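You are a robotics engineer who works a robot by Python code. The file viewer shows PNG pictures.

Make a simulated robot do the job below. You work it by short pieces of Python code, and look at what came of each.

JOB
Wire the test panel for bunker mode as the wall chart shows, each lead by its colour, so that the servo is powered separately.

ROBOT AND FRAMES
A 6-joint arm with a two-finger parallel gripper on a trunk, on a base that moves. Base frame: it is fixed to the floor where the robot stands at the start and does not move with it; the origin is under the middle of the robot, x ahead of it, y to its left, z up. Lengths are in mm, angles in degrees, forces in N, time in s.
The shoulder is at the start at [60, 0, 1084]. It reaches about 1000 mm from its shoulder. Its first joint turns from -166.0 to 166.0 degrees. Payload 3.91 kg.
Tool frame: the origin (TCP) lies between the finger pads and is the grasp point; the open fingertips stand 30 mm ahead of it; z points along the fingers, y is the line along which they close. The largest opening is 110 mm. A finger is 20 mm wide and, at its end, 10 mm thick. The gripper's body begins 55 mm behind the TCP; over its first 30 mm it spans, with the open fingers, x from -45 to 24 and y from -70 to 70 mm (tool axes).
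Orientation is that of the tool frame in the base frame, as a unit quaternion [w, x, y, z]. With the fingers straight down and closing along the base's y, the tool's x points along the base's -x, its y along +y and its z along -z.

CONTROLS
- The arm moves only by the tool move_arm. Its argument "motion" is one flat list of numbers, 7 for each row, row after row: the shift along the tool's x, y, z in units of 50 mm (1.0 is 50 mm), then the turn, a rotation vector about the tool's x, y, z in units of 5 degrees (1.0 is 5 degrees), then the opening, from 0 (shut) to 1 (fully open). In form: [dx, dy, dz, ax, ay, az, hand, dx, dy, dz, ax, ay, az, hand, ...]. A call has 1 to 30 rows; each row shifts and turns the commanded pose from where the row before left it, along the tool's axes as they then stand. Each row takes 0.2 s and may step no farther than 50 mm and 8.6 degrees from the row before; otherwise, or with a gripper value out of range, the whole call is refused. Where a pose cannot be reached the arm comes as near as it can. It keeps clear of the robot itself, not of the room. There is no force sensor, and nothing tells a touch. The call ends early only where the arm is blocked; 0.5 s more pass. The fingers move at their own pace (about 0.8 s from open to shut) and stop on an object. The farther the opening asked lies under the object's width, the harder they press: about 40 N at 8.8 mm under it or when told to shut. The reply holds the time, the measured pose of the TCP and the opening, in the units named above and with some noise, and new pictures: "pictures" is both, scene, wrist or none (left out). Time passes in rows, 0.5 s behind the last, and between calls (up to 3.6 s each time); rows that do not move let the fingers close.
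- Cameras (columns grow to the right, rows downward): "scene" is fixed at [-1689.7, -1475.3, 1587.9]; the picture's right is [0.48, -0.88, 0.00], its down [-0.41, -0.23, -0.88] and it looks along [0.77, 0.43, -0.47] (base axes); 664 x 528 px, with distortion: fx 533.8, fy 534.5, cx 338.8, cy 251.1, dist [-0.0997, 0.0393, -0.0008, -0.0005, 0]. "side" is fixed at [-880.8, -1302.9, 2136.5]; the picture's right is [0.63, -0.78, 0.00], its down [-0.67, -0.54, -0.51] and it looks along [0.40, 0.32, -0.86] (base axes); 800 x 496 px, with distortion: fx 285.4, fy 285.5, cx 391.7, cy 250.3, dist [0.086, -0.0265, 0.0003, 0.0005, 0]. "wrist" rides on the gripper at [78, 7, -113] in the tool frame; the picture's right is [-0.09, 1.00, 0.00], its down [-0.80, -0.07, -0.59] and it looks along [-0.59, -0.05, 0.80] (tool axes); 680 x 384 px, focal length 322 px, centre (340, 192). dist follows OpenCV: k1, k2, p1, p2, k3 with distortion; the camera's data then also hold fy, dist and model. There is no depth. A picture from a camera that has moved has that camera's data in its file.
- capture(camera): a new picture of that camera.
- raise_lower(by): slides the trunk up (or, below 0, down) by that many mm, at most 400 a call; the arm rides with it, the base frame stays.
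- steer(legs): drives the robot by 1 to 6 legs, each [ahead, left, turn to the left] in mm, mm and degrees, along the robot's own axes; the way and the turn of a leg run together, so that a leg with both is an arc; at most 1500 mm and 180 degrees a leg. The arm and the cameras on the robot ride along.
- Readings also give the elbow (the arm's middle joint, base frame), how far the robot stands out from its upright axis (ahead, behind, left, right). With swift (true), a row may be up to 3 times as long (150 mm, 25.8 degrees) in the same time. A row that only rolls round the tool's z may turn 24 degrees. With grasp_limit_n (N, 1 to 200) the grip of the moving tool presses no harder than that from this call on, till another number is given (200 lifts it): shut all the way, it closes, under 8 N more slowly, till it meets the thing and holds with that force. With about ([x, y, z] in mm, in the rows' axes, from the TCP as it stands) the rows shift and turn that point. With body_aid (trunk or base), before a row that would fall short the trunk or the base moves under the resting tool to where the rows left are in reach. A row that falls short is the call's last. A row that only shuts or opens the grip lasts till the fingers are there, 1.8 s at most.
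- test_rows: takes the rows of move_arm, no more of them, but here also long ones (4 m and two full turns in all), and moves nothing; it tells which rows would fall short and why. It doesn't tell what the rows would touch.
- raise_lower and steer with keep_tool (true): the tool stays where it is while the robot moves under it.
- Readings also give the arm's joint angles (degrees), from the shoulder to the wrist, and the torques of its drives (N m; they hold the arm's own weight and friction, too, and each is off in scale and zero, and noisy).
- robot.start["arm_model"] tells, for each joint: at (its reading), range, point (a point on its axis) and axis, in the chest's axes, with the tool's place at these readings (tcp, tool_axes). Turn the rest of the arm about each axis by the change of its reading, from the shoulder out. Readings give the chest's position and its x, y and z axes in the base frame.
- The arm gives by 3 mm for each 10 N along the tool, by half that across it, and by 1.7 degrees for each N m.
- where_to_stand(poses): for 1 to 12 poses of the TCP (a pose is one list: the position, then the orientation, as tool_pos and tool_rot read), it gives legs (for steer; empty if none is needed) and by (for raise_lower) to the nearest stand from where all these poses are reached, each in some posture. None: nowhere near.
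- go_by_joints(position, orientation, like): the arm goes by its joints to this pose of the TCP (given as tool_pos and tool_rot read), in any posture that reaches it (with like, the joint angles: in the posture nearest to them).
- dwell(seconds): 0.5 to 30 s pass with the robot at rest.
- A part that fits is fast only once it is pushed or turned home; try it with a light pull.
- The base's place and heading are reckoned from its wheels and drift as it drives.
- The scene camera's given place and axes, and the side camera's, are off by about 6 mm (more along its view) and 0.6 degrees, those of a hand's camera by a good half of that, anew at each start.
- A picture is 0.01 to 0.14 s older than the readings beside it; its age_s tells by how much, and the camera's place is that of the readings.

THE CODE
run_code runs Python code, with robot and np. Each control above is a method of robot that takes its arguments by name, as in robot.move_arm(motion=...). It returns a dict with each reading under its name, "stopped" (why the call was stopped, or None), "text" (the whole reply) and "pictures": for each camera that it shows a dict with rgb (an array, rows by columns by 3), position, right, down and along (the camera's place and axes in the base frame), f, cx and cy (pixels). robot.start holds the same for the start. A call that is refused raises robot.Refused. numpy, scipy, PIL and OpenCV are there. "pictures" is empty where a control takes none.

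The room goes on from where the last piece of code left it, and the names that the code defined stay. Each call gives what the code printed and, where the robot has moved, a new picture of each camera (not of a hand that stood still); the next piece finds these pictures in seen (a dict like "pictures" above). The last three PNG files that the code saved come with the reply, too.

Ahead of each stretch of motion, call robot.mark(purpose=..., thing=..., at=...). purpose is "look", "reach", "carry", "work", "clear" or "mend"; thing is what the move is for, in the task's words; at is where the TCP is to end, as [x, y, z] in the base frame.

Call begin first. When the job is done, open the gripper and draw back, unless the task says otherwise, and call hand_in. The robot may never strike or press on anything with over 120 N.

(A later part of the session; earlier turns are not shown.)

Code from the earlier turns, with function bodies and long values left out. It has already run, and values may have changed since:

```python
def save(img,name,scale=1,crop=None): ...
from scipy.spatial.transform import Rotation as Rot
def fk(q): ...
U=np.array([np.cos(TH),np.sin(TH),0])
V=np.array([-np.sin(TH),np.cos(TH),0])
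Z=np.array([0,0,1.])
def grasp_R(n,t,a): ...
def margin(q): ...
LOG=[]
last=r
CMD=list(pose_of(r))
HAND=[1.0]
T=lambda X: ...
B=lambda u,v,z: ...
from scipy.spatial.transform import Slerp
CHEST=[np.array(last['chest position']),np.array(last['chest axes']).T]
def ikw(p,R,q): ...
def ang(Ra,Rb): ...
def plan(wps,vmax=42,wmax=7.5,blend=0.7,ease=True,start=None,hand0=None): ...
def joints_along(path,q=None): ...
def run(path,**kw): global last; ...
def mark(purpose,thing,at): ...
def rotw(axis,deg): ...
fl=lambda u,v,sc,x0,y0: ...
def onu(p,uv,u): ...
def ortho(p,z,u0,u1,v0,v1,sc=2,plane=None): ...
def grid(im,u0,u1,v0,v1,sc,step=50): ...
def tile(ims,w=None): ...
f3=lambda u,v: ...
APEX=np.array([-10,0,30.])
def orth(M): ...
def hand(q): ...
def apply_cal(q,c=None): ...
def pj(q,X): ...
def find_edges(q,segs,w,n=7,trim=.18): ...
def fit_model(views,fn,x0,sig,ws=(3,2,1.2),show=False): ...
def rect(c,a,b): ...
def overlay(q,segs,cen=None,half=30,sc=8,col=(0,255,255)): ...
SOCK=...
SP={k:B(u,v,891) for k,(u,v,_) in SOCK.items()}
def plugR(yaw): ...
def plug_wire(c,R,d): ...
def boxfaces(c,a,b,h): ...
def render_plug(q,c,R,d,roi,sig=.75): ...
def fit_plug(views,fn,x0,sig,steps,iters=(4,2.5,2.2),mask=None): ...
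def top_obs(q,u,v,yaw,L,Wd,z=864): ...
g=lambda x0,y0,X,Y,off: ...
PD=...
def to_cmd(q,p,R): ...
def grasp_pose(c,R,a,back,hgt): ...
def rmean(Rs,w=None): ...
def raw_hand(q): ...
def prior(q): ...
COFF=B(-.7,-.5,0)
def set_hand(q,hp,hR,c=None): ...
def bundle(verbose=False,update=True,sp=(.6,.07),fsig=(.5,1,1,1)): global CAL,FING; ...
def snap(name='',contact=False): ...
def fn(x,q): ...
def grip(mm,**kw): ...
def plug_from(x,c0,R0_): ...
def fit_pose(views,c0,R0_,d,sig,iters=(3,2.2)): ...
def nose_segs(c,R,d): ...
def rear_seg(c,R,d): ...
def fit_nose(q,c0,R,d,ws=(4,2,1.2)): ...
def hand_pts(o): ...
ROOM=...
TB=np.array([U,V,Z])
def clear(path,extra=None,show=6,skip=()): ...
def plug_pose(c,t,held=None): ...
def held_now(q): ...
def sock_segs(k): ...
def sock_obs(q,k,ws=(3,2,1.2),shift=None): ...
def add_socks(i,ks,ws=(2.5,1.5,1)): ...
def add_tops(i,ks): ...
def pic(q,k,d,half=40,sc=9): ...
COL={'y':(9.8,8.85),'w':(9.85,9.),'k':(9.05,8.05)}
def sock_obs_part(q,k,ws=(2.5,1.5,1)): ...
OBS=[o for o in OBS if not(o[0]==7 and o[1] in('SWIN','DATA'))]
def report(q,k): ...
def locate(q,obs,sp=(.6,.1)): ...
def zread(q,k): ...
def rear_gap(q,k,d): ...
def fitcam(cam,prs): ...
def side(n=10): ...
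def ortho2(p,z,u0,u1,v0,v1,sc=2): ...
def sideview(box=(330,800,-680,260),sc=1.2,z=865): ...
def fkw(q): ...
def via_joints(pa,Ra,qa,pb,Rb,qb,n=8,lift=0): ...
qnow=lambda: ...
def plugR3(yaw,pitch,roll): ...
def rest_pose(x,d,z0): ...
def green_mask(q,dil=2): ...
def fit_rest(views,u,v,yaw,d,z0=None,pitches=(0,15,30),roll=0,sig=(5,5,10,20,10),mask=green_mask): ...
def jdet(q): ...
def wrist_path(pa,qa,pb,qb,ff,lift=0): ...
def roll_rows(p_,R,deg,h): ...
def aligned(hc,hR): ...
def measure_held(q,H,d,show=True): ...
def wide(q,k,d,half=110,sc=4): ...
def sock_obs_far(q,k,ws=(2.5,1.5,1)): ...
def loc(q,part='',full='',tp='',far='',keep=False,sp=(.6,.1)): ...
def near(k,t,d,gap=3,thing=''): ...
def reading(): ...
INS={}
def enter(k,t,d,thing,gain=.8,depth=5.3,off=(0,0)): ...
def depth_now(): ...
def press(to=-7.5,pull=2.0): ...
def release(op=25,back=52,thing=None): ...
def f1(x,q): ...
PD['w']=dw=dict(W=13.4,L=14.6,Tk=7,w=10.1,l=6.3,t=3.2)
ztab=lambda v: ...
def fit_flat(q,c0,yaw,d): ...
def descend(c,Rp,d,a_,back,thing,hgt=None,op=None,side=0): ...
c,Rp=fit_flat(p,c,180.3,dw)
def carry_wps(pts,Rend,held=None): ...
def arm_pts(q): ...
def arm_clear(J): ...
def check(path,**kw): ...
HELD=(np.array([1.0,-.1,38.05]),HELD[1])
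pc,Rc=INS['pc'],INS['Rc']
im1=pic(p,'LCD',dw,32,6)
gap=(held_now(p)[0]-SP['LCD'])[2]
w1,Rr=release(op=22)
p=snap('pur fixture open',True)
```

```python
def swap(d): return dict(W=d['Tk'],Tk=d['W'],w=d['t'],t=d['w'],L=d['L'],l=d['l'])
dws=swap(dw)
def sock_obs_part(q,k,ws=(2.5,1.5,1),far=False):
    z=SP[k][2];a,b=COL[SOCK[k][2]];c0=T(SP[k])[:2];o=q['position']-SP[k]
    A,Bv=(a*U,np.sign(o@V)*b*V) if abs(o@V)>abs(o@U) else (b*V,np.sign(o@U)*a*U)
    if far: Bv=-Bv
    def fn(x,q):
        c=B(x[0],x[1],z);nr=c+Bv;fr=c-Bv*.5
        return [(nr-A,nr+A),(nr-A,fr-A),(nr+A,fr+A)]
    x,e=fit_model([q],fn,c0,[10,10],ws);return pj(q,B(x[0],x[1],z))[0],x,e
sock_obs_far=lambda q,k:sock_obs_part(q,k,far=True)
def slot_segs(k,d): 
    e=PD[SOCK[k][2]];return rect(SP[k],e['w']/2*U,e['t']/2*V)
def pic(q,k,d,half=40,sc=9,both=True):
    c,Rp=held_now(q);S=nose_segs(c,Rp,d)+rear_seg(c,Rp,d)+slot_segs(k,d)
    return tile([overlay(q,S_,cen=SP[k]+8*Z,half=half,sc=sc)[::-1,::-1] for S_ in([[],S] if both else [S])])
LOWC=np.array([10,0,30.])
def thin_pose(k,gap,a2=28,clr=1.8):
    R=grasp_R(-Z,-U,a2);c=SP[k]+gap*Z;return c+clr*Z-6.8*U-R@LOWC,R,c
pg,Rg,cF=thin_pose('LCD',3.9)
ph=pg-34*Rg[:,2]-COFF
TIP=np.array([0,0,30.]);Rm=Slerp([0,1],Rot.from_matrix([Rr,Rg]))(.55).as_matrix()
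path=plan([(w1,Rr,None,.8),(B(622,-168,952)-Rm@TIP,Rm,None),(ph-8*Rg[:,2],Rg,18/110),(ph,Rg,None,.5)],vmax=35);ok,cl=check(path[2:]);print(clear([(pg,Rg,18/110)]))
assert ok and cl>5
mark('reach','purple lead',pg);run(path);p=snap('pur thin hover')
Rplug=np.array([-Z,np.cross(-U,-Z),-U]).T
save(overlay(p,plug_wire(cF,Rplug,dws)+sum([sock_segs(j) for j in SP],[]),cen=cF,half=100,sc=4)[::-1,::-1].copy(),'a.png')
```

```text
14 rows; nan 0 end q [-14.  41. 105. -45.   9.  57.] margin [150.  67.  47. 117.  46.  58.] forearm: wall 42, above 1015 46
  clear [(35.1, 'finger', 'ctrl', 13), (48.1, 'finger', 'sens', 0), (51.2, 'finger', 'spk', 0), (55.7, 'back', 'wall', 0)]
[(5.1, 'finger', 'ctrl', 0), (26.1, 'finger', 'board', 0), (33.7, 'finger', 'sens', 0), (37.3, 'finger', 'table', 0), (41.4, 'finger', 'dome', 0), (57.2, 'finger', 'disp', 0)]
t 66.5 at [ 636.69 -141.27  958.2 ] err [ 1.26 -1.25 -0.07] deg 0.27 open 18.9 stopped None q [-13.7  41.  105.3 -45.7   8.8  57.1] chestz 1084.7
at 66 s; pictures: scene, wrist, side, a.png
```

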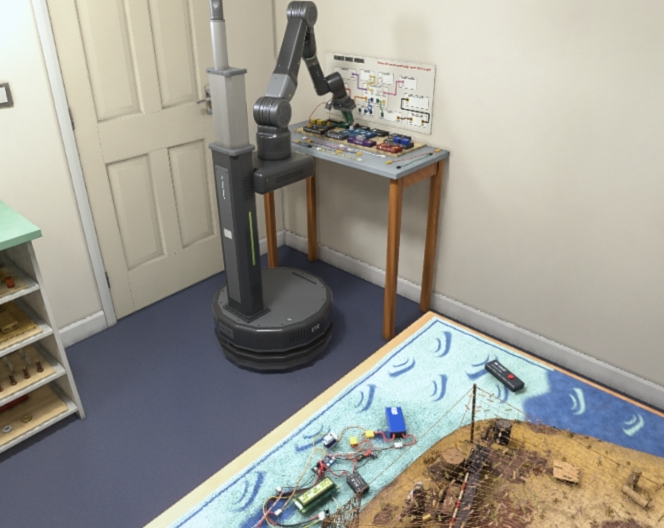

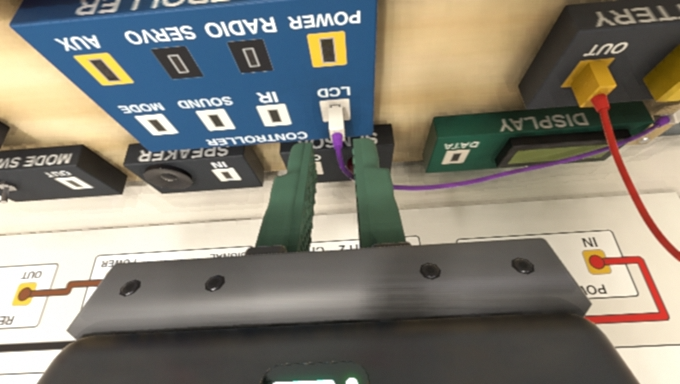

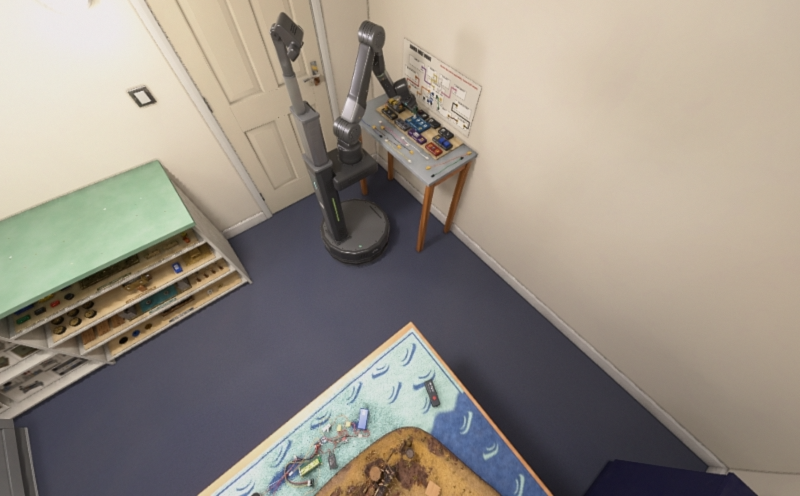

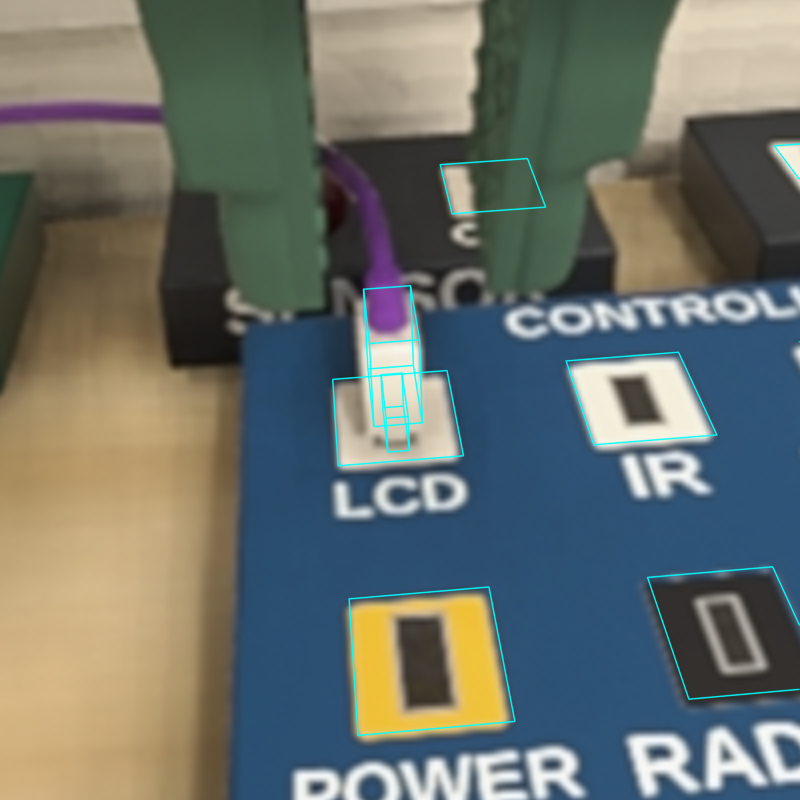

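```python
loc(p,full='POWER IR AUX DATA');loc(p,full='POWER IR AUX DATA SOUND MODE SERVO RADIO SPK MSW',keep=True,sp=(.2,.03))
def thin_bundle():
    bundle();print({k:T(SP[k]).round(1).tolist() for k in 'LCD IR SOUND MODE POWER RADIO SERVO AUX DATA SENS SPK MSW'.split()})
thin_bundle()
pg,Rg,cF=thin_pose('LCD',3.9);pc,Rc=to_cmd(p,pg,Rg);print(jdet(qnow()),jdet(ikw(pc,Rc,qnow())[0]))
path=plan([(pc-8*Rc[:,2],Rc,17/110),(pc,Rc,None,.5)],vmax=16,blend=.4)
mark('reach','purple lead',pg);run(path);p=snap('pur thin down');loc(p,full='POWER IR AUX DATA SOUND')
hc=p['hR'].T@(cF-p['hp']);print('in tool',hc);im1=overlay(p,plug_wire(cF,Rplug,dws),cen=cF+6*Z,half=36,sc=7)[::-1,::-1]
assert abs(hc[1])<2.5
if abs(hc[1])>.6: run([(CMD[0]+CMD[1][:,1]*hc[1],CMD[1],HAND[0])])
grip(0);p=snap('pur thin shut',True);loc(p,full='POWER IR AUX DATA SOUND')
HELD=(p['hR'].T@(cF-p['hp']),p['hR'].T@Rplug);print(HELD[0],T(p['cp']-p['hp']))
save(tile([im1,overlay(p,plug_wire(cF,Rplug,dws),cen=cF+6*Z,half=36,sc=7)[::-1,::-1]]),'a.png')
```

```text
loc res {'POWER': [-0.1, 0.0], 'IR': [0.1, 0.1], 'AUX': [0.0, -0.1], 'DATA': [0.0, -0.0]} shift [ 0.54 -0.36  0.3 ]
loc res {'POWER': [0.1, 0.1], 'IR': [0.7, -0.0], 'AUX': [1.7, 0.1], 'DATA': [0.0, -0.3], 'SOUND': [-1.3, 0.6], 'MODE': [-0.8, 0.4], 'SERVO': [-2.2, -0.2], 'RADIO': [0.5, 0.2], 'SPK': [-1.1, -1.4], 'MSW': [-0.2, -0.1]} shift [-0.01 -0.4   0.95]
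cal [ 4.79  1.83  0.37 -0.28 -0.08 -0.33] +- [0.35 0.19 0.43 0.04 0.05 0.06] finger [-0.02  9.47 29.9   0.91] rms px 0.07 sock z 891.37 bad []
{'LCD': [662.6, -140.4, 891.4], 'IR': [662.7, -177.4, 891.3], 'SOUND': [662.6, -213.3, 891.4], 'MODE': [662.8, -250.2, 891.4], 'POWER': [618.6, -140.5, 891.4], 'RADIO': [618.7, -177.5, 891.3], 'SERVO': [618.8, -213.4, 891.4], 'AUX': [618.8, -250.3, 891.4], 'DATA': [727.3, -53.4, 891.3], 'SENS': [729.7, -165.1, 891.3], 'SPK': [729.7, -233.0, 891.4], 'MSW': [725.7, -356.6, 891.4]}
(0.226, 0.045) (0.13, 0.022)
t 67.8 at [ 651.09 -141.41  929.  ] err [ 1.39 -2.37  0.34] deg 0.10 open 16.7 stopped None q [ -9.6  45.8 105.5 -76.3   4.5  84.8] chestz 1084.7
loc res {'POWER': [-0.0, -0.0], 'IR': [0.1, 0.1], 'AUX': [-0.0, -0.0], 'DATA': [-0.0, -0.0], 'SOUND': [0.0, -0.0]} shift [-0.19  0.13  0.09]
in tool [ 4.38  0.47 35.35]
t 68.6 at [ 650.91 -139.3   928.1 ] err [ 1.2  -0.26 -0.56] deg 0.21 open 6.7 stopped None q [ -9.8  45.9 105.4 -76.    4.5  84.6] chestz 1084.7
loc res {'POWER': [-0.0, -0.1], 'IR': [0.1, 0.1], 'AUX': [-0.0, -0.0], 'DATA': [-0.1, -0.0], 'SOUND': [-0.0, -0.0]} shift [-0.41 -0.17 -0.17]
[ 4.32 -0.58 34.68] [-0.55  0.86  0.71]
at 69 s; pictures: scene, wrist, side, a.png
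```

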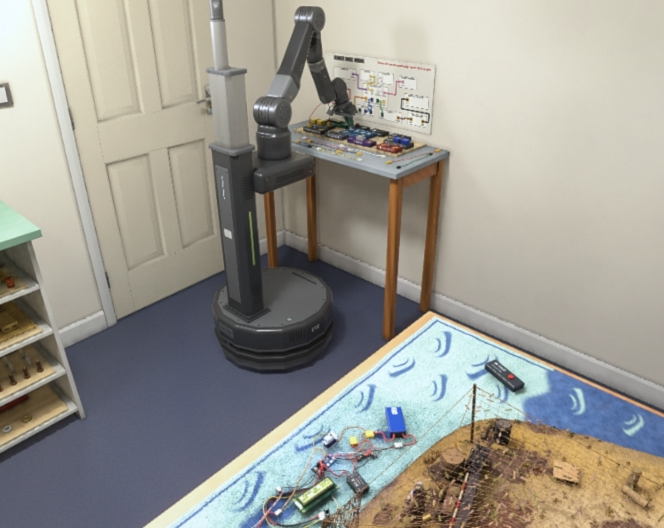

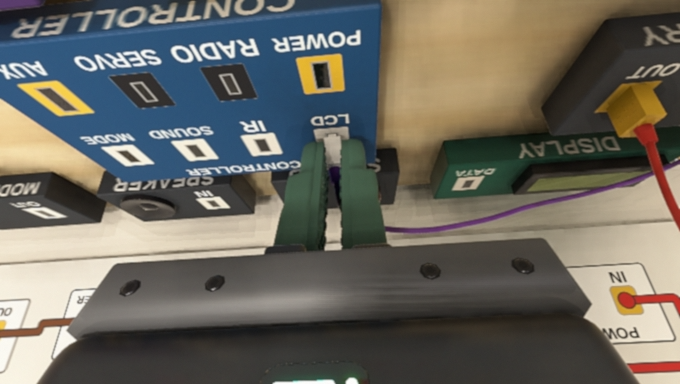

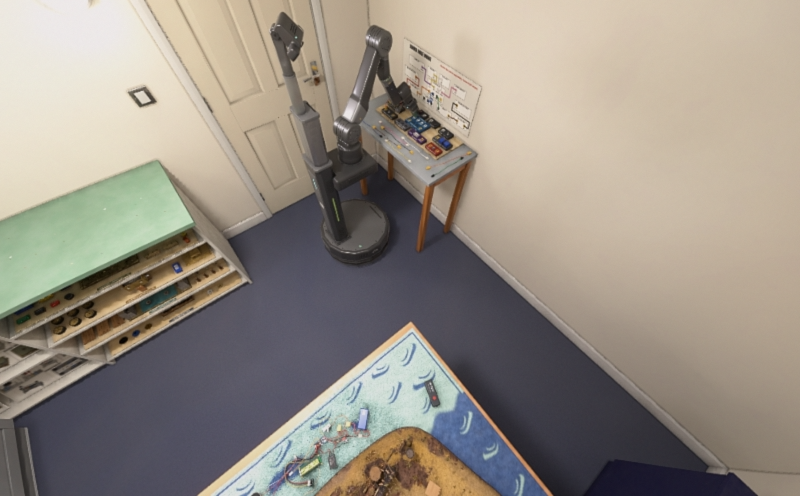

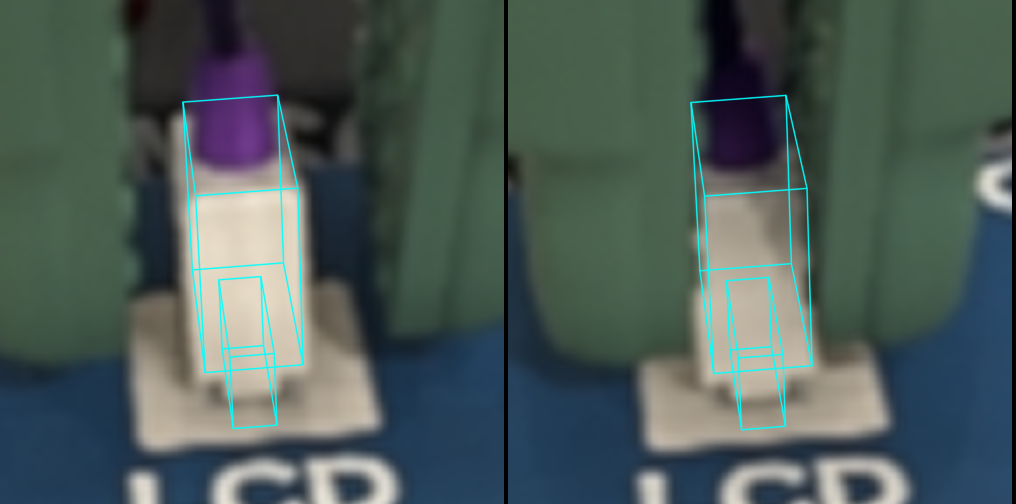

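```python
PD['w'].update(Tk=8,t=3.9);PD['y'].update(Tk=8.2,t=4.4);dw=PD['w'];dws=swap(dw);ztab=lambda v:859.0+.005*max(v,-60)
HELD=(np.array([HELD[0][0],-.1,HELD[0][2]])+.5*HELD[1][:,0],aligned(*HELD)[1])
def lift_out(k,h=26):
    a,R=plug_pose(SP[k]+h*Z,-U);c0=held_now(LOG[-1])[0];st=CMD[0].copy()
    pre=[(st+z*Z,CMD[1].copy(),0) for z in(2.5,6,11)]
    return pre+plan([(st+32*Z,CMD[1],0),(a-COFF+10*Z,R,0),(a-COFF,R,0,.5)],vmax=26,start=pre[-1][:2]),a
path,a=lift_out('DATA');ok,cl=check(path[3:]);print([jdet(q)[0] for q in joints_along(path)])
assert ok and cl>5
mark('carry','purple lead',a);run(path);p=snap('pur DATA hover')
loc(p,full='DATA LCD IR SENS POWER',keep=True);report(p,'DATA')
c,Rp=held_now(p)
save(tile([wide(p,'DATA',dws,90,4),overlay(p,plug_wire(c,Rp,dws),cen=c,half=30,sc=12)[::-1,::-1]]),'a.png')
```

```text
7 rows; nan 0 end q [-22.  50.  85. -29.  21.  47.] margin [142.  68.  50. 122.  93. 117.] forearm: wall 122, above 1015 39
  clear [(-8.9, 'back', 'redloop', 6), (-8.7, 'body', 'redloop', 4), (0.7, 'cam', 'redloop', 6), (23.0, 'finger', 'redloop', 5)]
[0.134, 0.147, 0.181, 0.288, 0.449, 0.601, 0.762, 0.923, 1.0, 0.985]
Traceback (most recent call last):
  File "code56", line 9, in <module>
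    assert ok and cl>5
           ^^^^^^^^^^^
AssertionError
at 69 s; pictures: none, as the robot has not moved
```

```python
ok,cl=check(path[3:],skip=('redloop',));assert ok and cl>5
mark('carry','purple lead',a);run(path);p=snap('pur DATA hover')
loc(p,full='DATA LCD IR SENS',keep=True);report(p,'DATA')
c,Rp=held_now(p)
save(tile([wide(p,'DATA',dws,90,4),overlay(p,plug_wire(c,Rp,dws),cen=c,half=30,sc=12)[::-1,::-1]]),'a.png')
```

```text
7 rows; nan 0 end q [-22.  50.  85. -29.  21.  47.] margin [142.  68.  50. 122.  93. 117.] forearm: wall 122, above 1015 39
  clear [(25.1, 'finger', 'lcd', 6), (27.0, 'finger', 'ctrl', 0), (27.3, 'finger', 'disp', 6), (28.1, 'finger', 'dome', 3)]
t 71.0 at [716.08 -54.01 952.3 ] err [ 0.41 -1.23  1.77] deg 0.16 open 6.7 stopped None q [-22.1  49.8  85.1 -28.5  21.3  46.5] chestz 1085.1
loc res {'DATA': [0.1, -0.0], 'LCD': [-0.2, 0.1], 'IR': [0.3, -0.1], 'SENS': [-0.1, -0.0]} shift [ 0.39  0.   -0.57]
plug-sock [ 1.33 -0.32 26.19] cmd-hand [-0.6   0.9  -0.18] tilt [ 0.15 -0.06 -0.07] torq [-0.28, -26.03, 0.75, -5.26, -1.16, -0.58, -0.02]
at 72 s; pictures: scene, wrist, side, a.png
```

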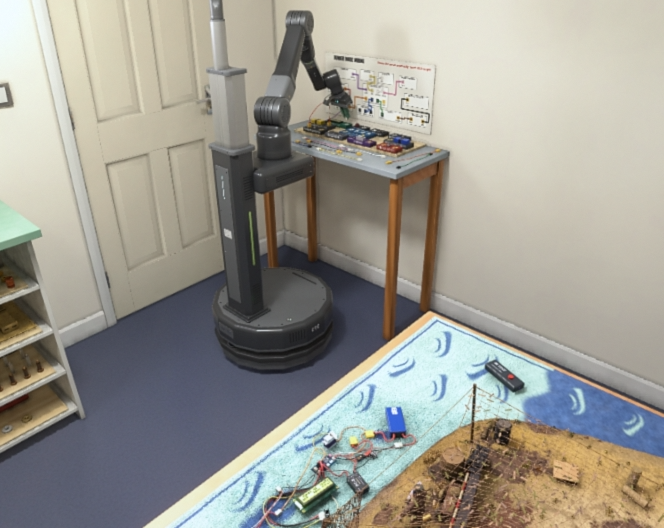

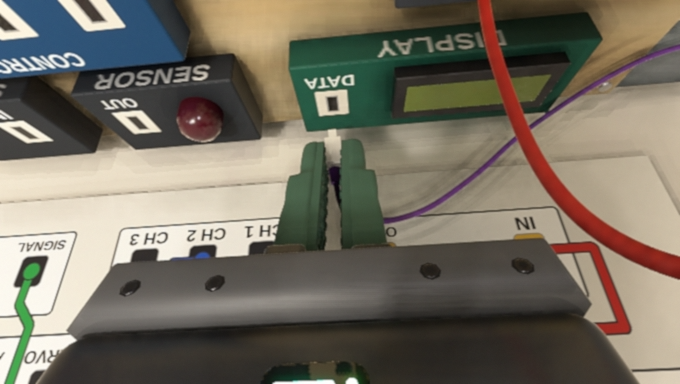

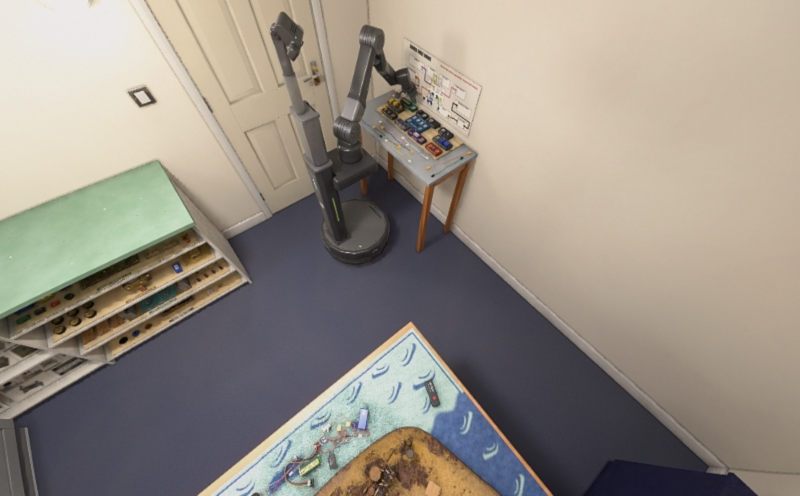

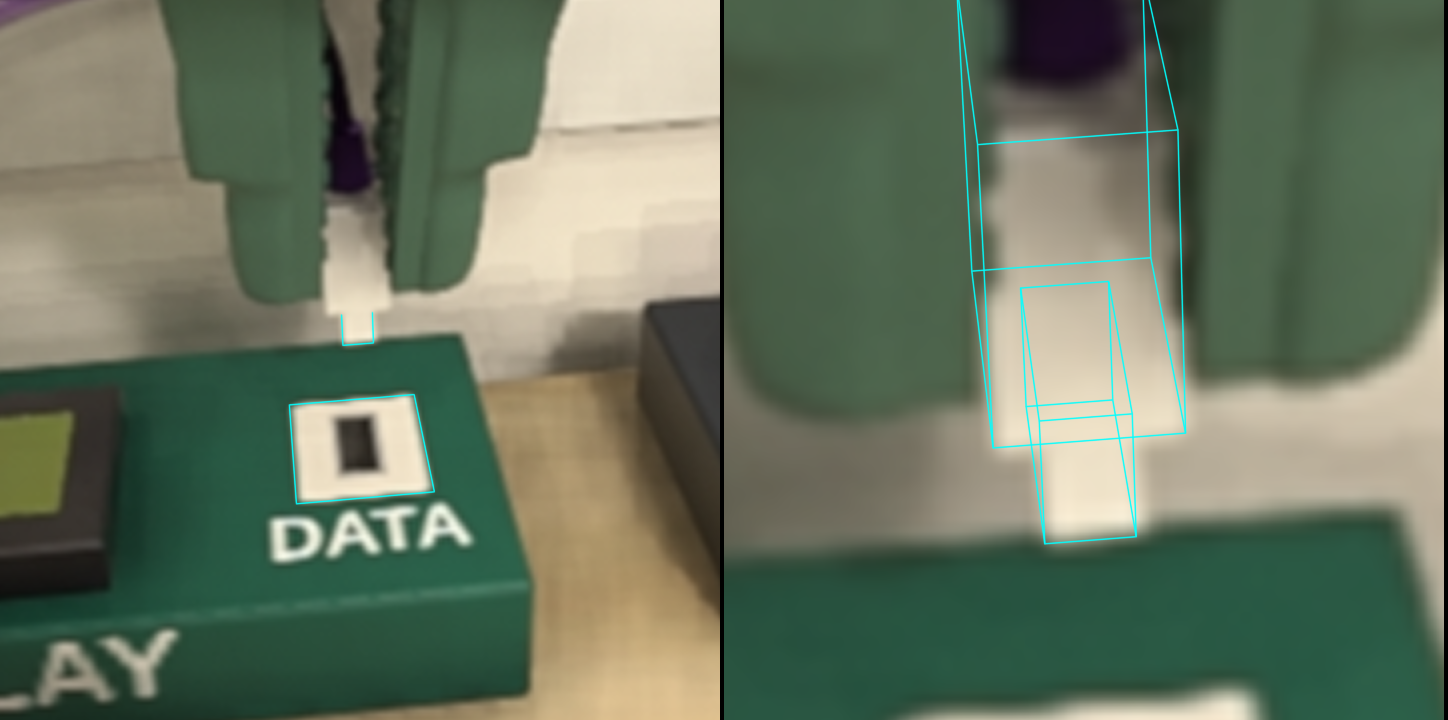

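```python
def press(to=-7.5,pull=2.2):
    pc,Rc=INS['pc'],INS['Rc'];h0=(CMD[0]-pc)[2]
    mark('work',INS['thing'],INS['a']);run([(pc+h*Z,Rc,0) for h in np.linspace(h0,to,5)[1:]]);e=depth_now();q1=snap('press',True)
    if e[2]>1.6: save(pic(q1,INS['k'],INS['d'],34,8),'a.png');print('NOT HOME');return q1,None
    run([(pc+h*Z,Rc,0) for h in(to*.5+e[2]*.5,e[2],e[2]+pull)]);e2=depth_now();q2=snap('pull',True)
    INS['home']=(e[2]+e2[2])/2;save(tile([pic(q1,INS['k'],INS['d'],32,7),pic(q2,INS['k'],INS['d'],32,7,False)]),'a.png');return q1,q2
def seat(k,t,d,thing,full,part=None,far=''):
    p=near(k,t,d,3,thing);loc(p,full=full,part=k if part is None else part,far=far);report(p,k)
    e=T(held_now(p)[0]-SP[k]);assert np.abs(e[:2]).max()<2 and e[2]>d['l']+.8
    e=enter(k,t,d,thing,depth=min(5.3,d['l']-1.5))
    if e[2]<d['l']-1.1: return press()
    p=snap('stuck',True);loc(p,full=full);report(p,k);save(pic(p,k,d,34,8),'a.png');print('NOT IN');return p,None
q1,q2=seat('DATA',-U,dws,'purple lead','SENS')
```

```text
t 73.1 at [715.06 -53.63 935.2 ] err [ 0.69 -1.24  1.55] deg 0.33 open 6.7 stopped None q [-21.9  51.5  86.  -31.9  19.   50. ] chestz 1085.1
loc res {'DATA': [-0.1, 0.1], 'SENS': [0.0, -0.1]} shift [ 0.31 -0.11 -0.78]
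plug-sock [0.27 0.   8.88] cmd-hand [-0.89  0.94  0.23] tilt [ 0.24 -0.02 -0.11] torq [-0.13, -26.17, 0.98, -4.75, -1.11, -0.57, -0.03]
t 74.6 at [715.23 -53.9  930.2 ] err [ 1.08 -1.51  3.93] deg 0.47 open 6.7 stopped None q [-21.8  51.9  86.6 -33.8  17.8  51.8] chestz 1085.1
   plug-sock [-0.05 -0.17  4.31] cmd 1.5 torq [ -0.61 -19.43  -1.77  -0.45   0.46   0.01]
t 75.9 at [714.76 -52.77 925.4 ] err [ 0.61 -0.39  8.13] deg 0.72 open 6.7 stopped None q [-21.7  52.6  87.  -36.8  16.9  54.7] chestz 1085.9
   plug-sock [-0.09  0.55 -0.39] cmd -7.5 torq [ -1.06 -14.89   0.9    0.1    0.55  -0.04]
t 76.8 at [715.2  -52.88 925.6 ] err [ 1.05 -0.49 -0.98] deg 0.22 open 6.7 stopped None q [-21.8  52.3  86.4 -33.6  18.   51.6] chestz 1084.6
   plug-sock [0.1  0.34 0.68] cmd 1.8 torq [  0.66 -27.13  -4.3   -1.2    0.11   0.03]
at 77 s; pictures: scene, wrist, side, a.png
```

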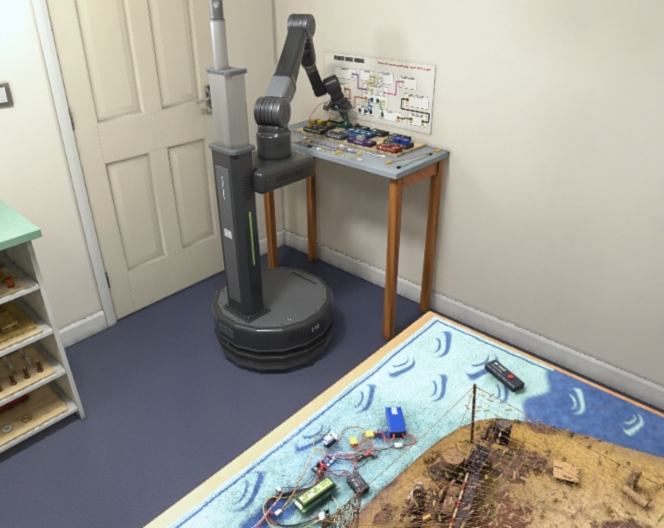

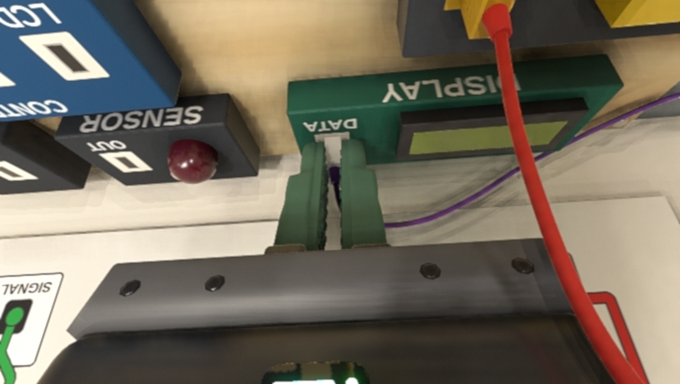

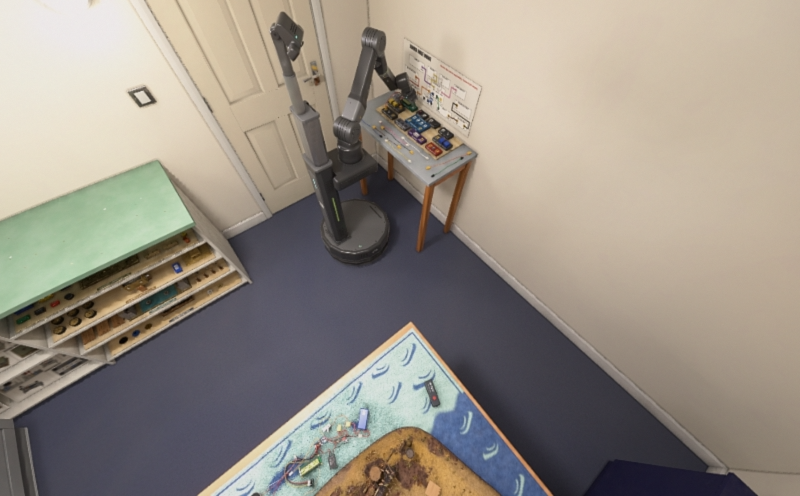

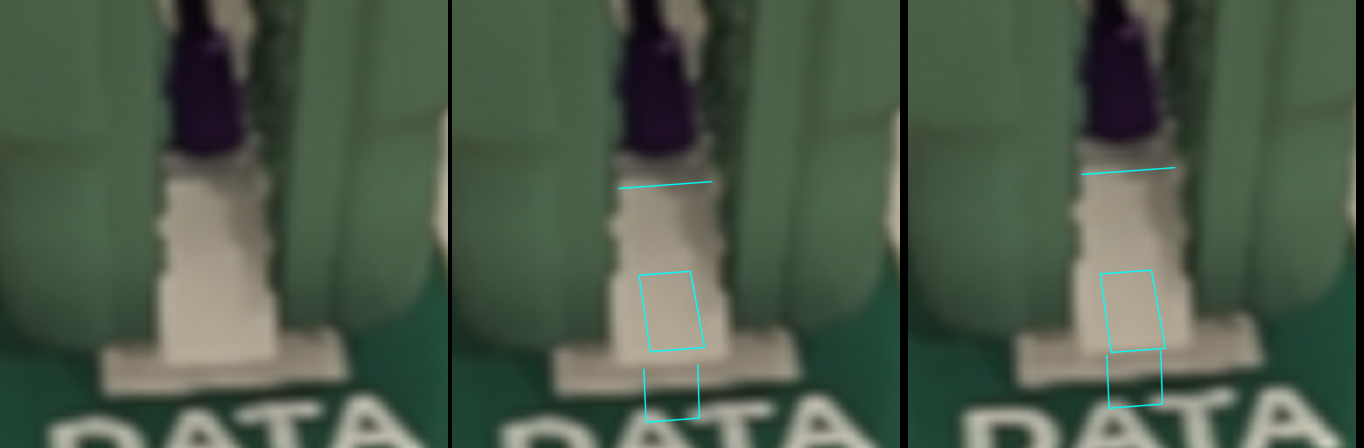

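```python
run([(INS['pc']+3.2*Z,INS['Rc'],0)]);depth_now();p=snap('pull2',True)
def shift_px(qa,qb,k,h=(-2,-14)):
    """how far the collar's near edge moved against the hand, in mm of height"""
    out=[]
    for q in(qa,qb):
        a,b=COL[SOCK[k][2]];o=qa['position']-SP[k];A,Bv=(a*U,np.sign(o@V)*b*V) if abs(o@V)>abs(o@U) else (b*V,np.sign(o@U)*a*U)
        t=dict(qa);t['rgb']=q['rgb'];y,e=fit_model([t],lambda y,q:[(SP[k]+Bv-A*.7+y[0]*Z,SP[k]+Bv+A*.7+y[0]*Z)],[0],[5],(3,1.2));out.append(y[0])
    return out[0]-out[1]
print('rose by',shift_px(q1,q2,'DATA'),shift_px(q1,p,'DATA'))
save(sideview((560,800,-100,260),2.4),'b.png')
```

```text
t 77.0 at [715.2  -52.88 925.7 ] err [ 1.05 -0.49 -2.27] deg 0.22 open 6.6 stopped None q [-21.8  52.3  86.4 -33.5  18.   51.5] chestz 1084.7
   plug-sock [0.07 0.34 0.74] cmd 3.2 torq [ -0.35 -28.29  -4.94  -1.17   0.14  -0.1 ]
rose by 0.1759686953249708 0.19140095997319817
at 77 s; pictures: scene, wrist, side, b.png
```

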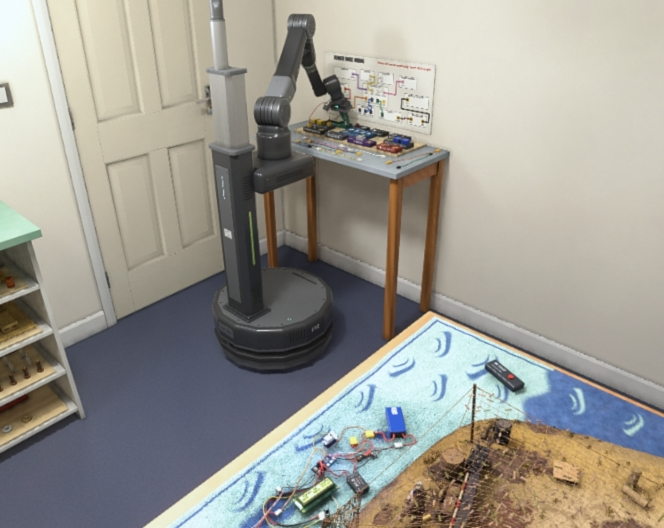

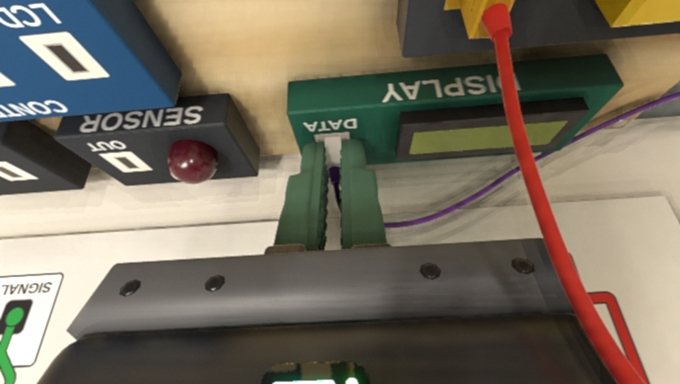

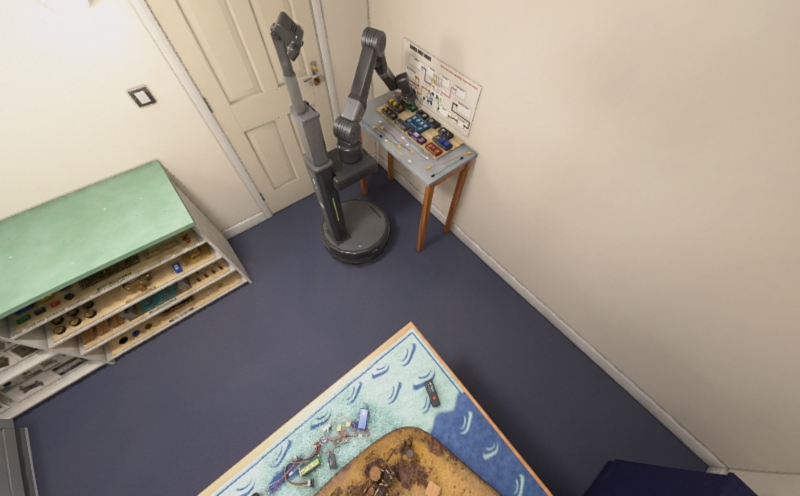

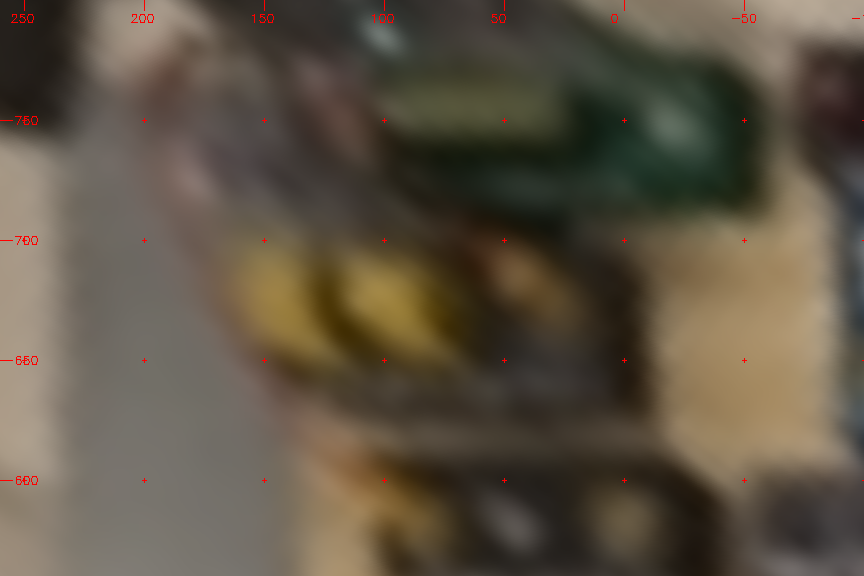

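```python
INS['home']=.5
Rh=grasp_R(plugR(68)[:,0],Z,52);ph=B(706,168,ztab(170)+55)-Rh@APEX
w1,Rr=release(op=17,back=45)
sl=Slerp([0,1],Rot.from_matrix([Rr,Rh]))
path=plan([(w1,Rr,None,.8),(B(690,-50,1050),sl(.15).as_matrix(),None),(B(690,110,1060),sl(.8).as_matrix(),26/110),(B(692,160,1020),Rh,None),(ph,Rh,None,.8)],vmax=40);ok,cl=check(path[4:],show=6)
print([jdet(q)[0] for q in joints_along(path)])
assert ok and check(path[4:],skip=('redloop',))[1]>8
mark('reach','purple lead',ph);run(path);p=snap('pur f look')
box=(640,780,100,240)
save(grid(ortho(p,867,*box,sc=5),*box,5,20),'a.png')
```

```text
t 77.8 at [714.77 -55.03 926.2 ] err [ 0.62 -2.65  0.93] deg 0.06 open 16.8 stopped None q [-21.8  52.3  86.6 -34.5  17.9  52.3] chestz 1084.9
18 rows; nan 0 end q [-28.  57.  62.  40.  37. 113.] margin [135.  61.  60. 124.  61.  54.] forearm: wall 69, above 1015 58
  clear [(-6.5, 'back', 'redloop', 17), (10.4, 'wrist', 'redloop', 17), (12.2, 'body', 'redloop', 16), (13.3, 'finger', 'redloop', 6), (21.1, 'body', 'wall', 6), (22.5, 'back', 'wall', 17)]
[0.839, 1.006, 1.348, 1.738, 2.026, 2.218, 2.372, 2.503, 2.61, 2.697, 2.763, 2.809, 2.836, 2.844, 2.832, 2.788, 2.709, 2.608, 2.504, 2.431, 2.381, 2.355]
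18 rows; nan 0 end q [-28.  57.  62.  40.  37. 113.] margin [135.  61.  60. 124.  61.  54.] forearm: wall 69, above 1015 58
  clear [(21.1, 'body', 'wall', 6), (22.5, 'back', 'wall', 17), (36.9, 'cam', 'wall', 17), (39.8, 'finger', 'wall', 17)]
t 82.7 at [701.31 157.25 944.5 ] err [-0.72 -0.94 -0.15] deg 0.34 open 24.8 stopped None q [-28.5  56.7  62.4  40.6  36.8 112.2] chestz 1084.9
at 83 s; pictures: scene, wrist, side, a.png
```

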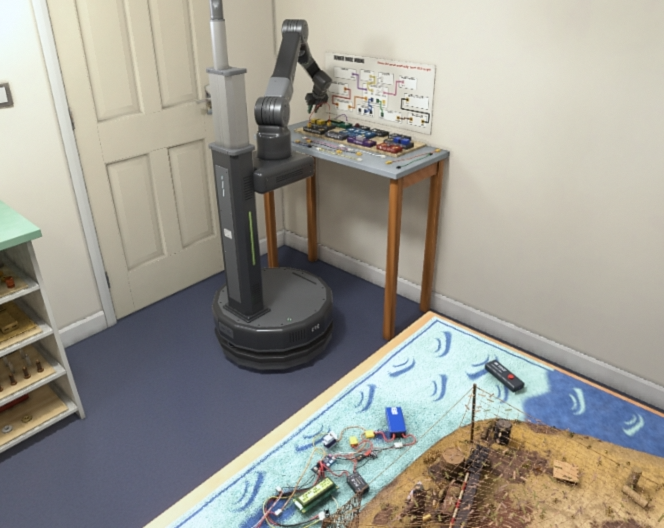

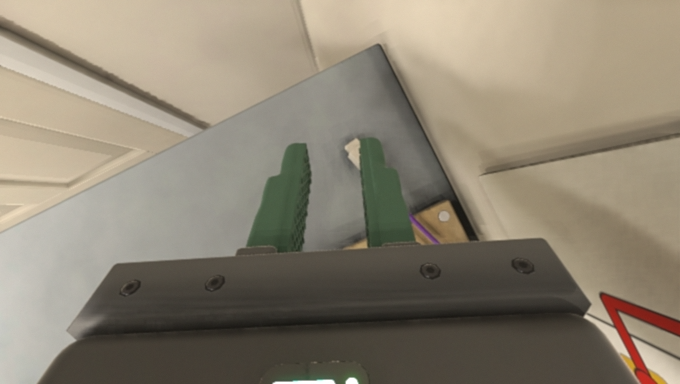

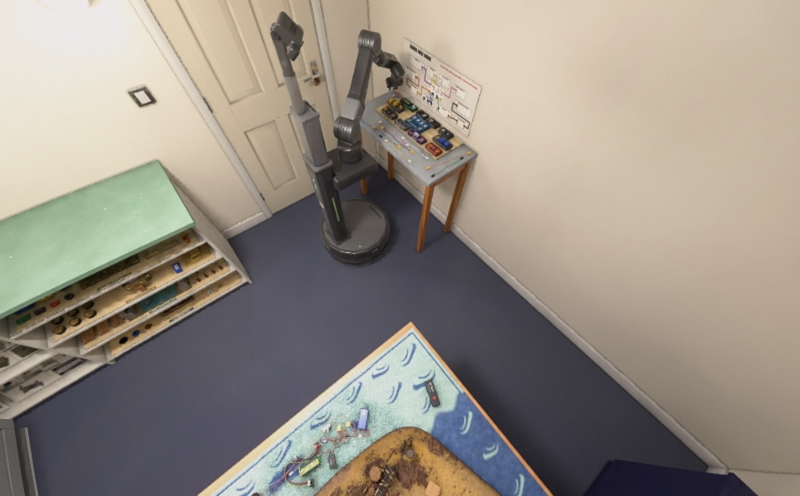

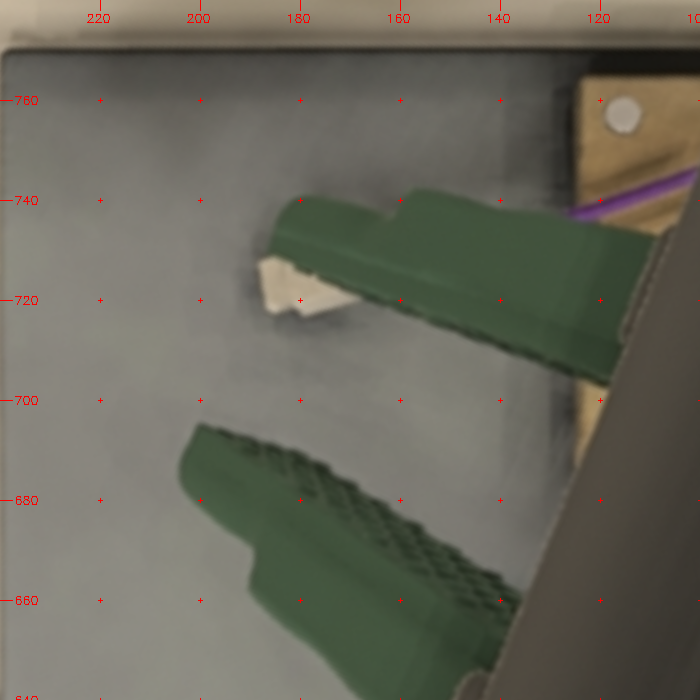

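```python
def hand_at(u,v,h,yaw,pitch): 
    R=grasp_R(plugR(yaw)[:,0],Z,pitch);return B(u,v,ztab(v)+h)-R@APEX-COFF,R
w=[(*hand_at(723.5,171,25,64,52),28/110),(*hand_at(724,171,2.2,64,52),28/110,.6)]
pathA=plan(w,vmax=20,blend=.4);ok,cl=check(pathA,skip=('redloop',))
w=[(*hand_at(700,170,2.2,72,52),24/110),(*hand_at(678,166,2.2,90,52),22/110),(*hand_at(662,162,2.2,102,52),22/110)]
pathB=plan(w,vmax=10,wmax=5,start=pathA[-1][:2],hand0=28/110);ok2,cl2=check(pathB,show=8)
```

```text
5 rows; nan 0 end q [-28.  63.  59.  42.  33. 113.] margin [135.  55.  57. 122.  79.  57.] forearm: wall 58, above 1015 5
  clear [(2.3, 'finger', 'table', 4), (6.5, 'body', 'wall', 4), (6.9, 'body', 'bat', 4), (7.4, 'back', 'wall', 4)]
10 rows; nan 0 end q [-26.  65.  55.  44.  59.  80.] margin [136.  53.  53. 118.  56.  61.] forearm: wall 30, above 1015 5
  clear [(-37.5, 'back', 'redloop', 7), (-21.3, 'wrist', 'redloop', 2), (-12.0, 'body', 'redloop', 9), (1.4, 'body', 'bat', 8), (2.2, 'finger', 'table', 2), (10.1, 'body', 'wall', 0), (10.9, 'back', 'wall', 0), (14.3, 'finger', 'batmod', 9)]
at 83 s; pictures: none, as the robot has not moved
```

```python
ROOM['bat']=(630,668,26,104,800,904.5)
w=[(*hand_at(700,170,2.2,72,53),24/110),(*hand_at(680,166,2.2,88,54),23/110),(*hand_at(664,162,2.2,100,54),23/110)]
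pathB=plan(w,vmax=10,wmax=5,start=pathA[-1][:2],hand0=28/110);ok2,cl2=check(pathB,skip=('redloop',))
mark('reach','purple lead',pathA[-1][0]);run(pathA);p=snap('pur f cage');im1=overlay(p,[],cen=p['hp']+p['hR']@APEX,half=50,sc=5);print(last['joint torques'])
save(im1,'a.png')
```

```text
9 rows; nan 0 end q [-26.  64.  55.  42.  57.  83.] margin [136.  54.  53. 120.  58.  61.] forearm: wall 35, above 1015 5
  clear [(2.2, 'finger', 'table', 0), (3.9, 'body', 'bat', 1), (10.3, 'body', 'wall', 0), (11.1, 'back', 'wall', 0)]
t 84.2 at [721.52 161.74 890.9 ] err [ 1.46 -0.24 -0.95] deg 0.34 open 27.7 stopped None q [-28.5  63.   59.2  41.9  32.4 113.2] chestz 1084.9
[-0.34, -30.15, 0.71, -6.38, -0.76, -0.31, -0.05]
at 84 s; pictures: scene, wrist, side, a.png
```

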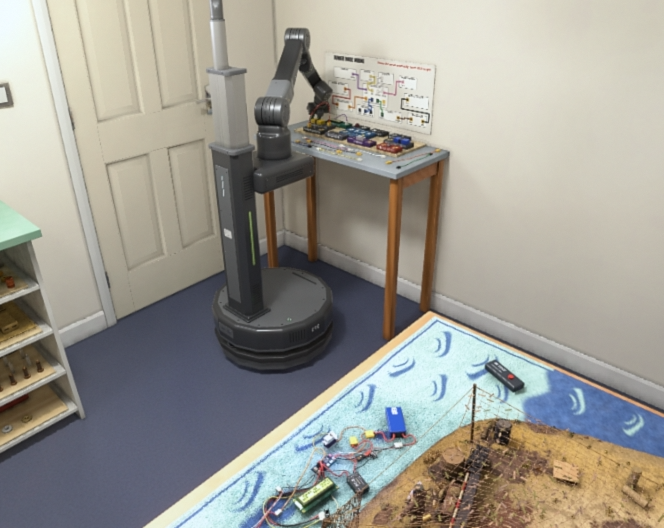

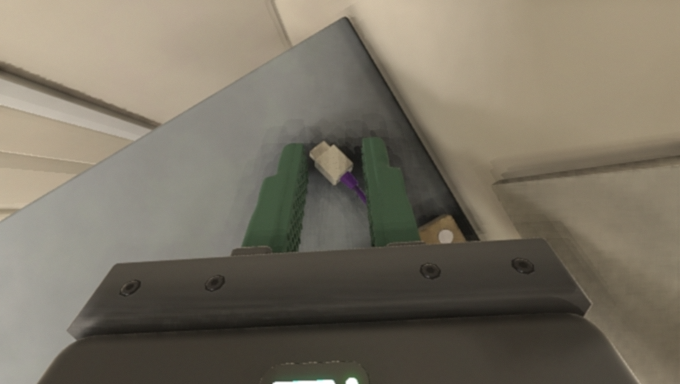

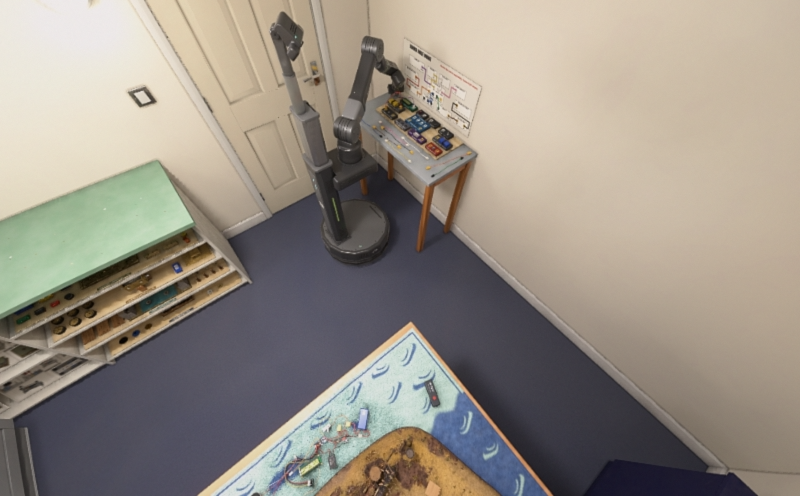

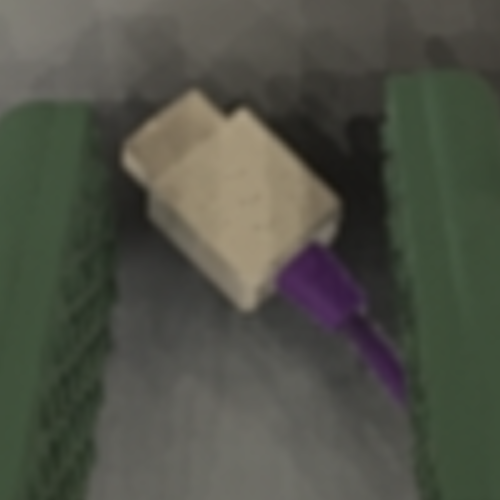

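```python
mark('reach','purple lead',pathB[-1][0]);run(pathB);p=snap('pur f slid');print(last['joint torques'])
def fit_rest(views,u,v,yaw,d,z0=None,pitches=(0,15,30),roll=0,sig=(5,5,10,20,10),mask=green_mask):
    z0=ztab(v) if z0 is None else z0;out=[]
    for ph in pitches:
        x,e=fit_plug(views,lambda x:rest_pose(x,d,z0),[u,v,yaw,ph,roll],sig,[.15,.15,.7,1.5,1.5],iters=(3.5,2.2),mask=mask);print(x,'%.2f'%e);out.append((e,x))
    x=min(out,key=lambda a:a[0])[1];return rest_pose(x,d,z0)[:2]
def show_fit(q,c,R,d,half=36,sc=7,name='a.png'):
    save(tile([overlay(q,S,cen=c-5*R[:,0],half=half,sc=sc) for S in([],plug_wire(c,R,d))]),name)
box=(630,700,130,200)
save(grid(ortho(p,866,*box,sc=8),*box,8,10),'a.png')
```

```text
t 86.2 at [667.15 153.61 892.4 ] err [0.79 0.51 0.24] deg 0.30 open 23.7 stopped None q [-26.4  63.8  55.9  42.2  56.8  83.4] chestz 1084.9
[-0.96, -29.57, 1.05, -6.79, -0.55, 0.0, -0.03]
at 86 s; pictures: scene, wrist, side, a.png
```

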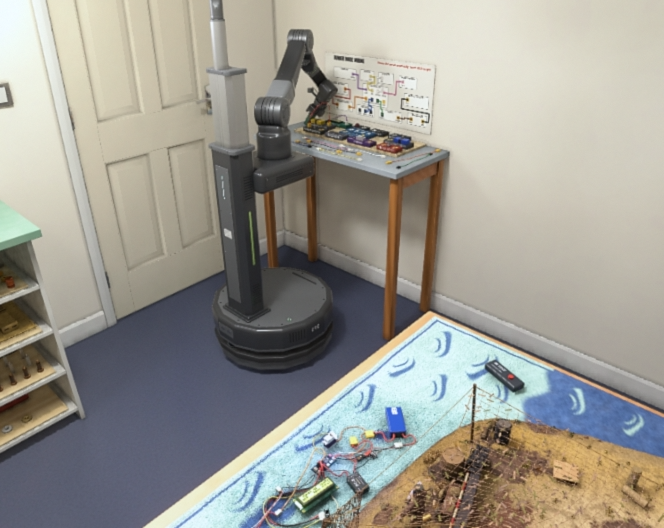

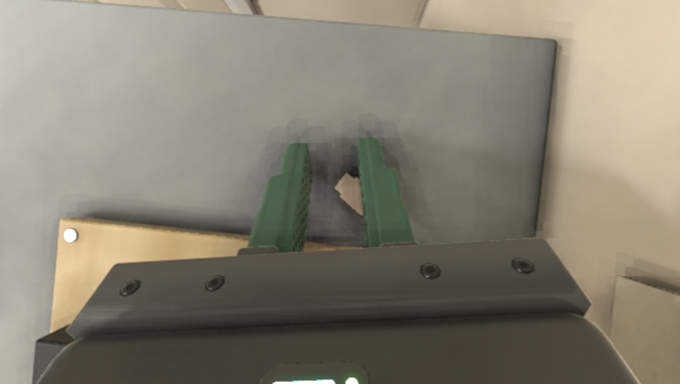

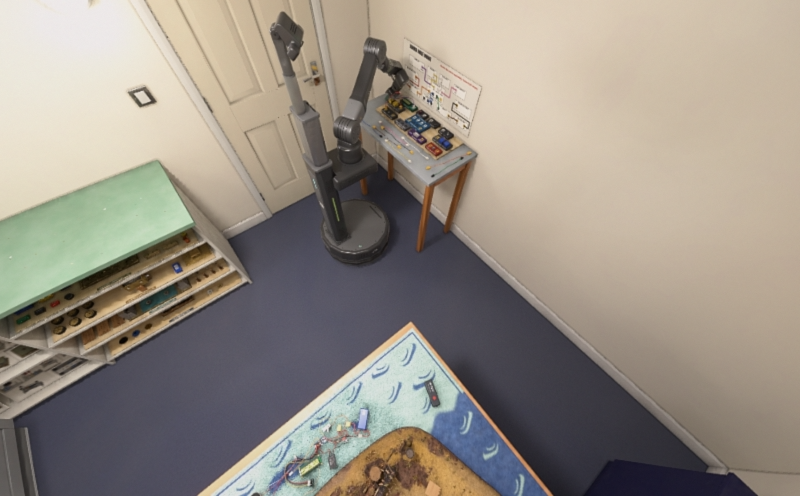

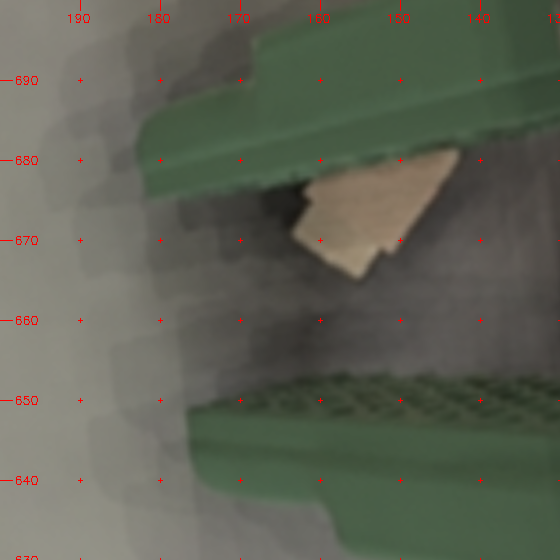

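```python
w=[(*hand_at(668,163,18,100,56),26/110),(*hand_at(672,160,40,115,75),28/110),(*hand_at(680,156,42,128,95),28/110)]
path=plan(w,vmax=25);ok,cl=check(path,skip=('redloop',));assert ok and cl>3
mark('mend','purple lead',path[-1][0]);run(path);p=snap('pur f steep')
box=(630,760,100,210)
save(grid(ortho(p,866,*box,sc=6),*box,6,10),'a.png')
```

```text
9 rows; nan 0 end q [-40.  64.  50.  -5.  67.  94.] margin [124.  54.  47. 124.  48.  78.] forearm: wall 34, above 1015 22
  clear [(10.9, 'finger', 'table', 0), (13.0, 'back', 'wall', 4), (16.7, 'body', 'bat', 0), (20.6, 'body', 'wall', 4)]
t 88.8 at [675.08 165.82 931.9 ] err [ 2.13 -0.59  1.11] deg 0.41 open 27.5 stopped None q [-39.8  63.5  50.3  -5.6  66.   93.9] chestz 1085.4
at 89 s; pictures: scene, wrist, side, a.png
```

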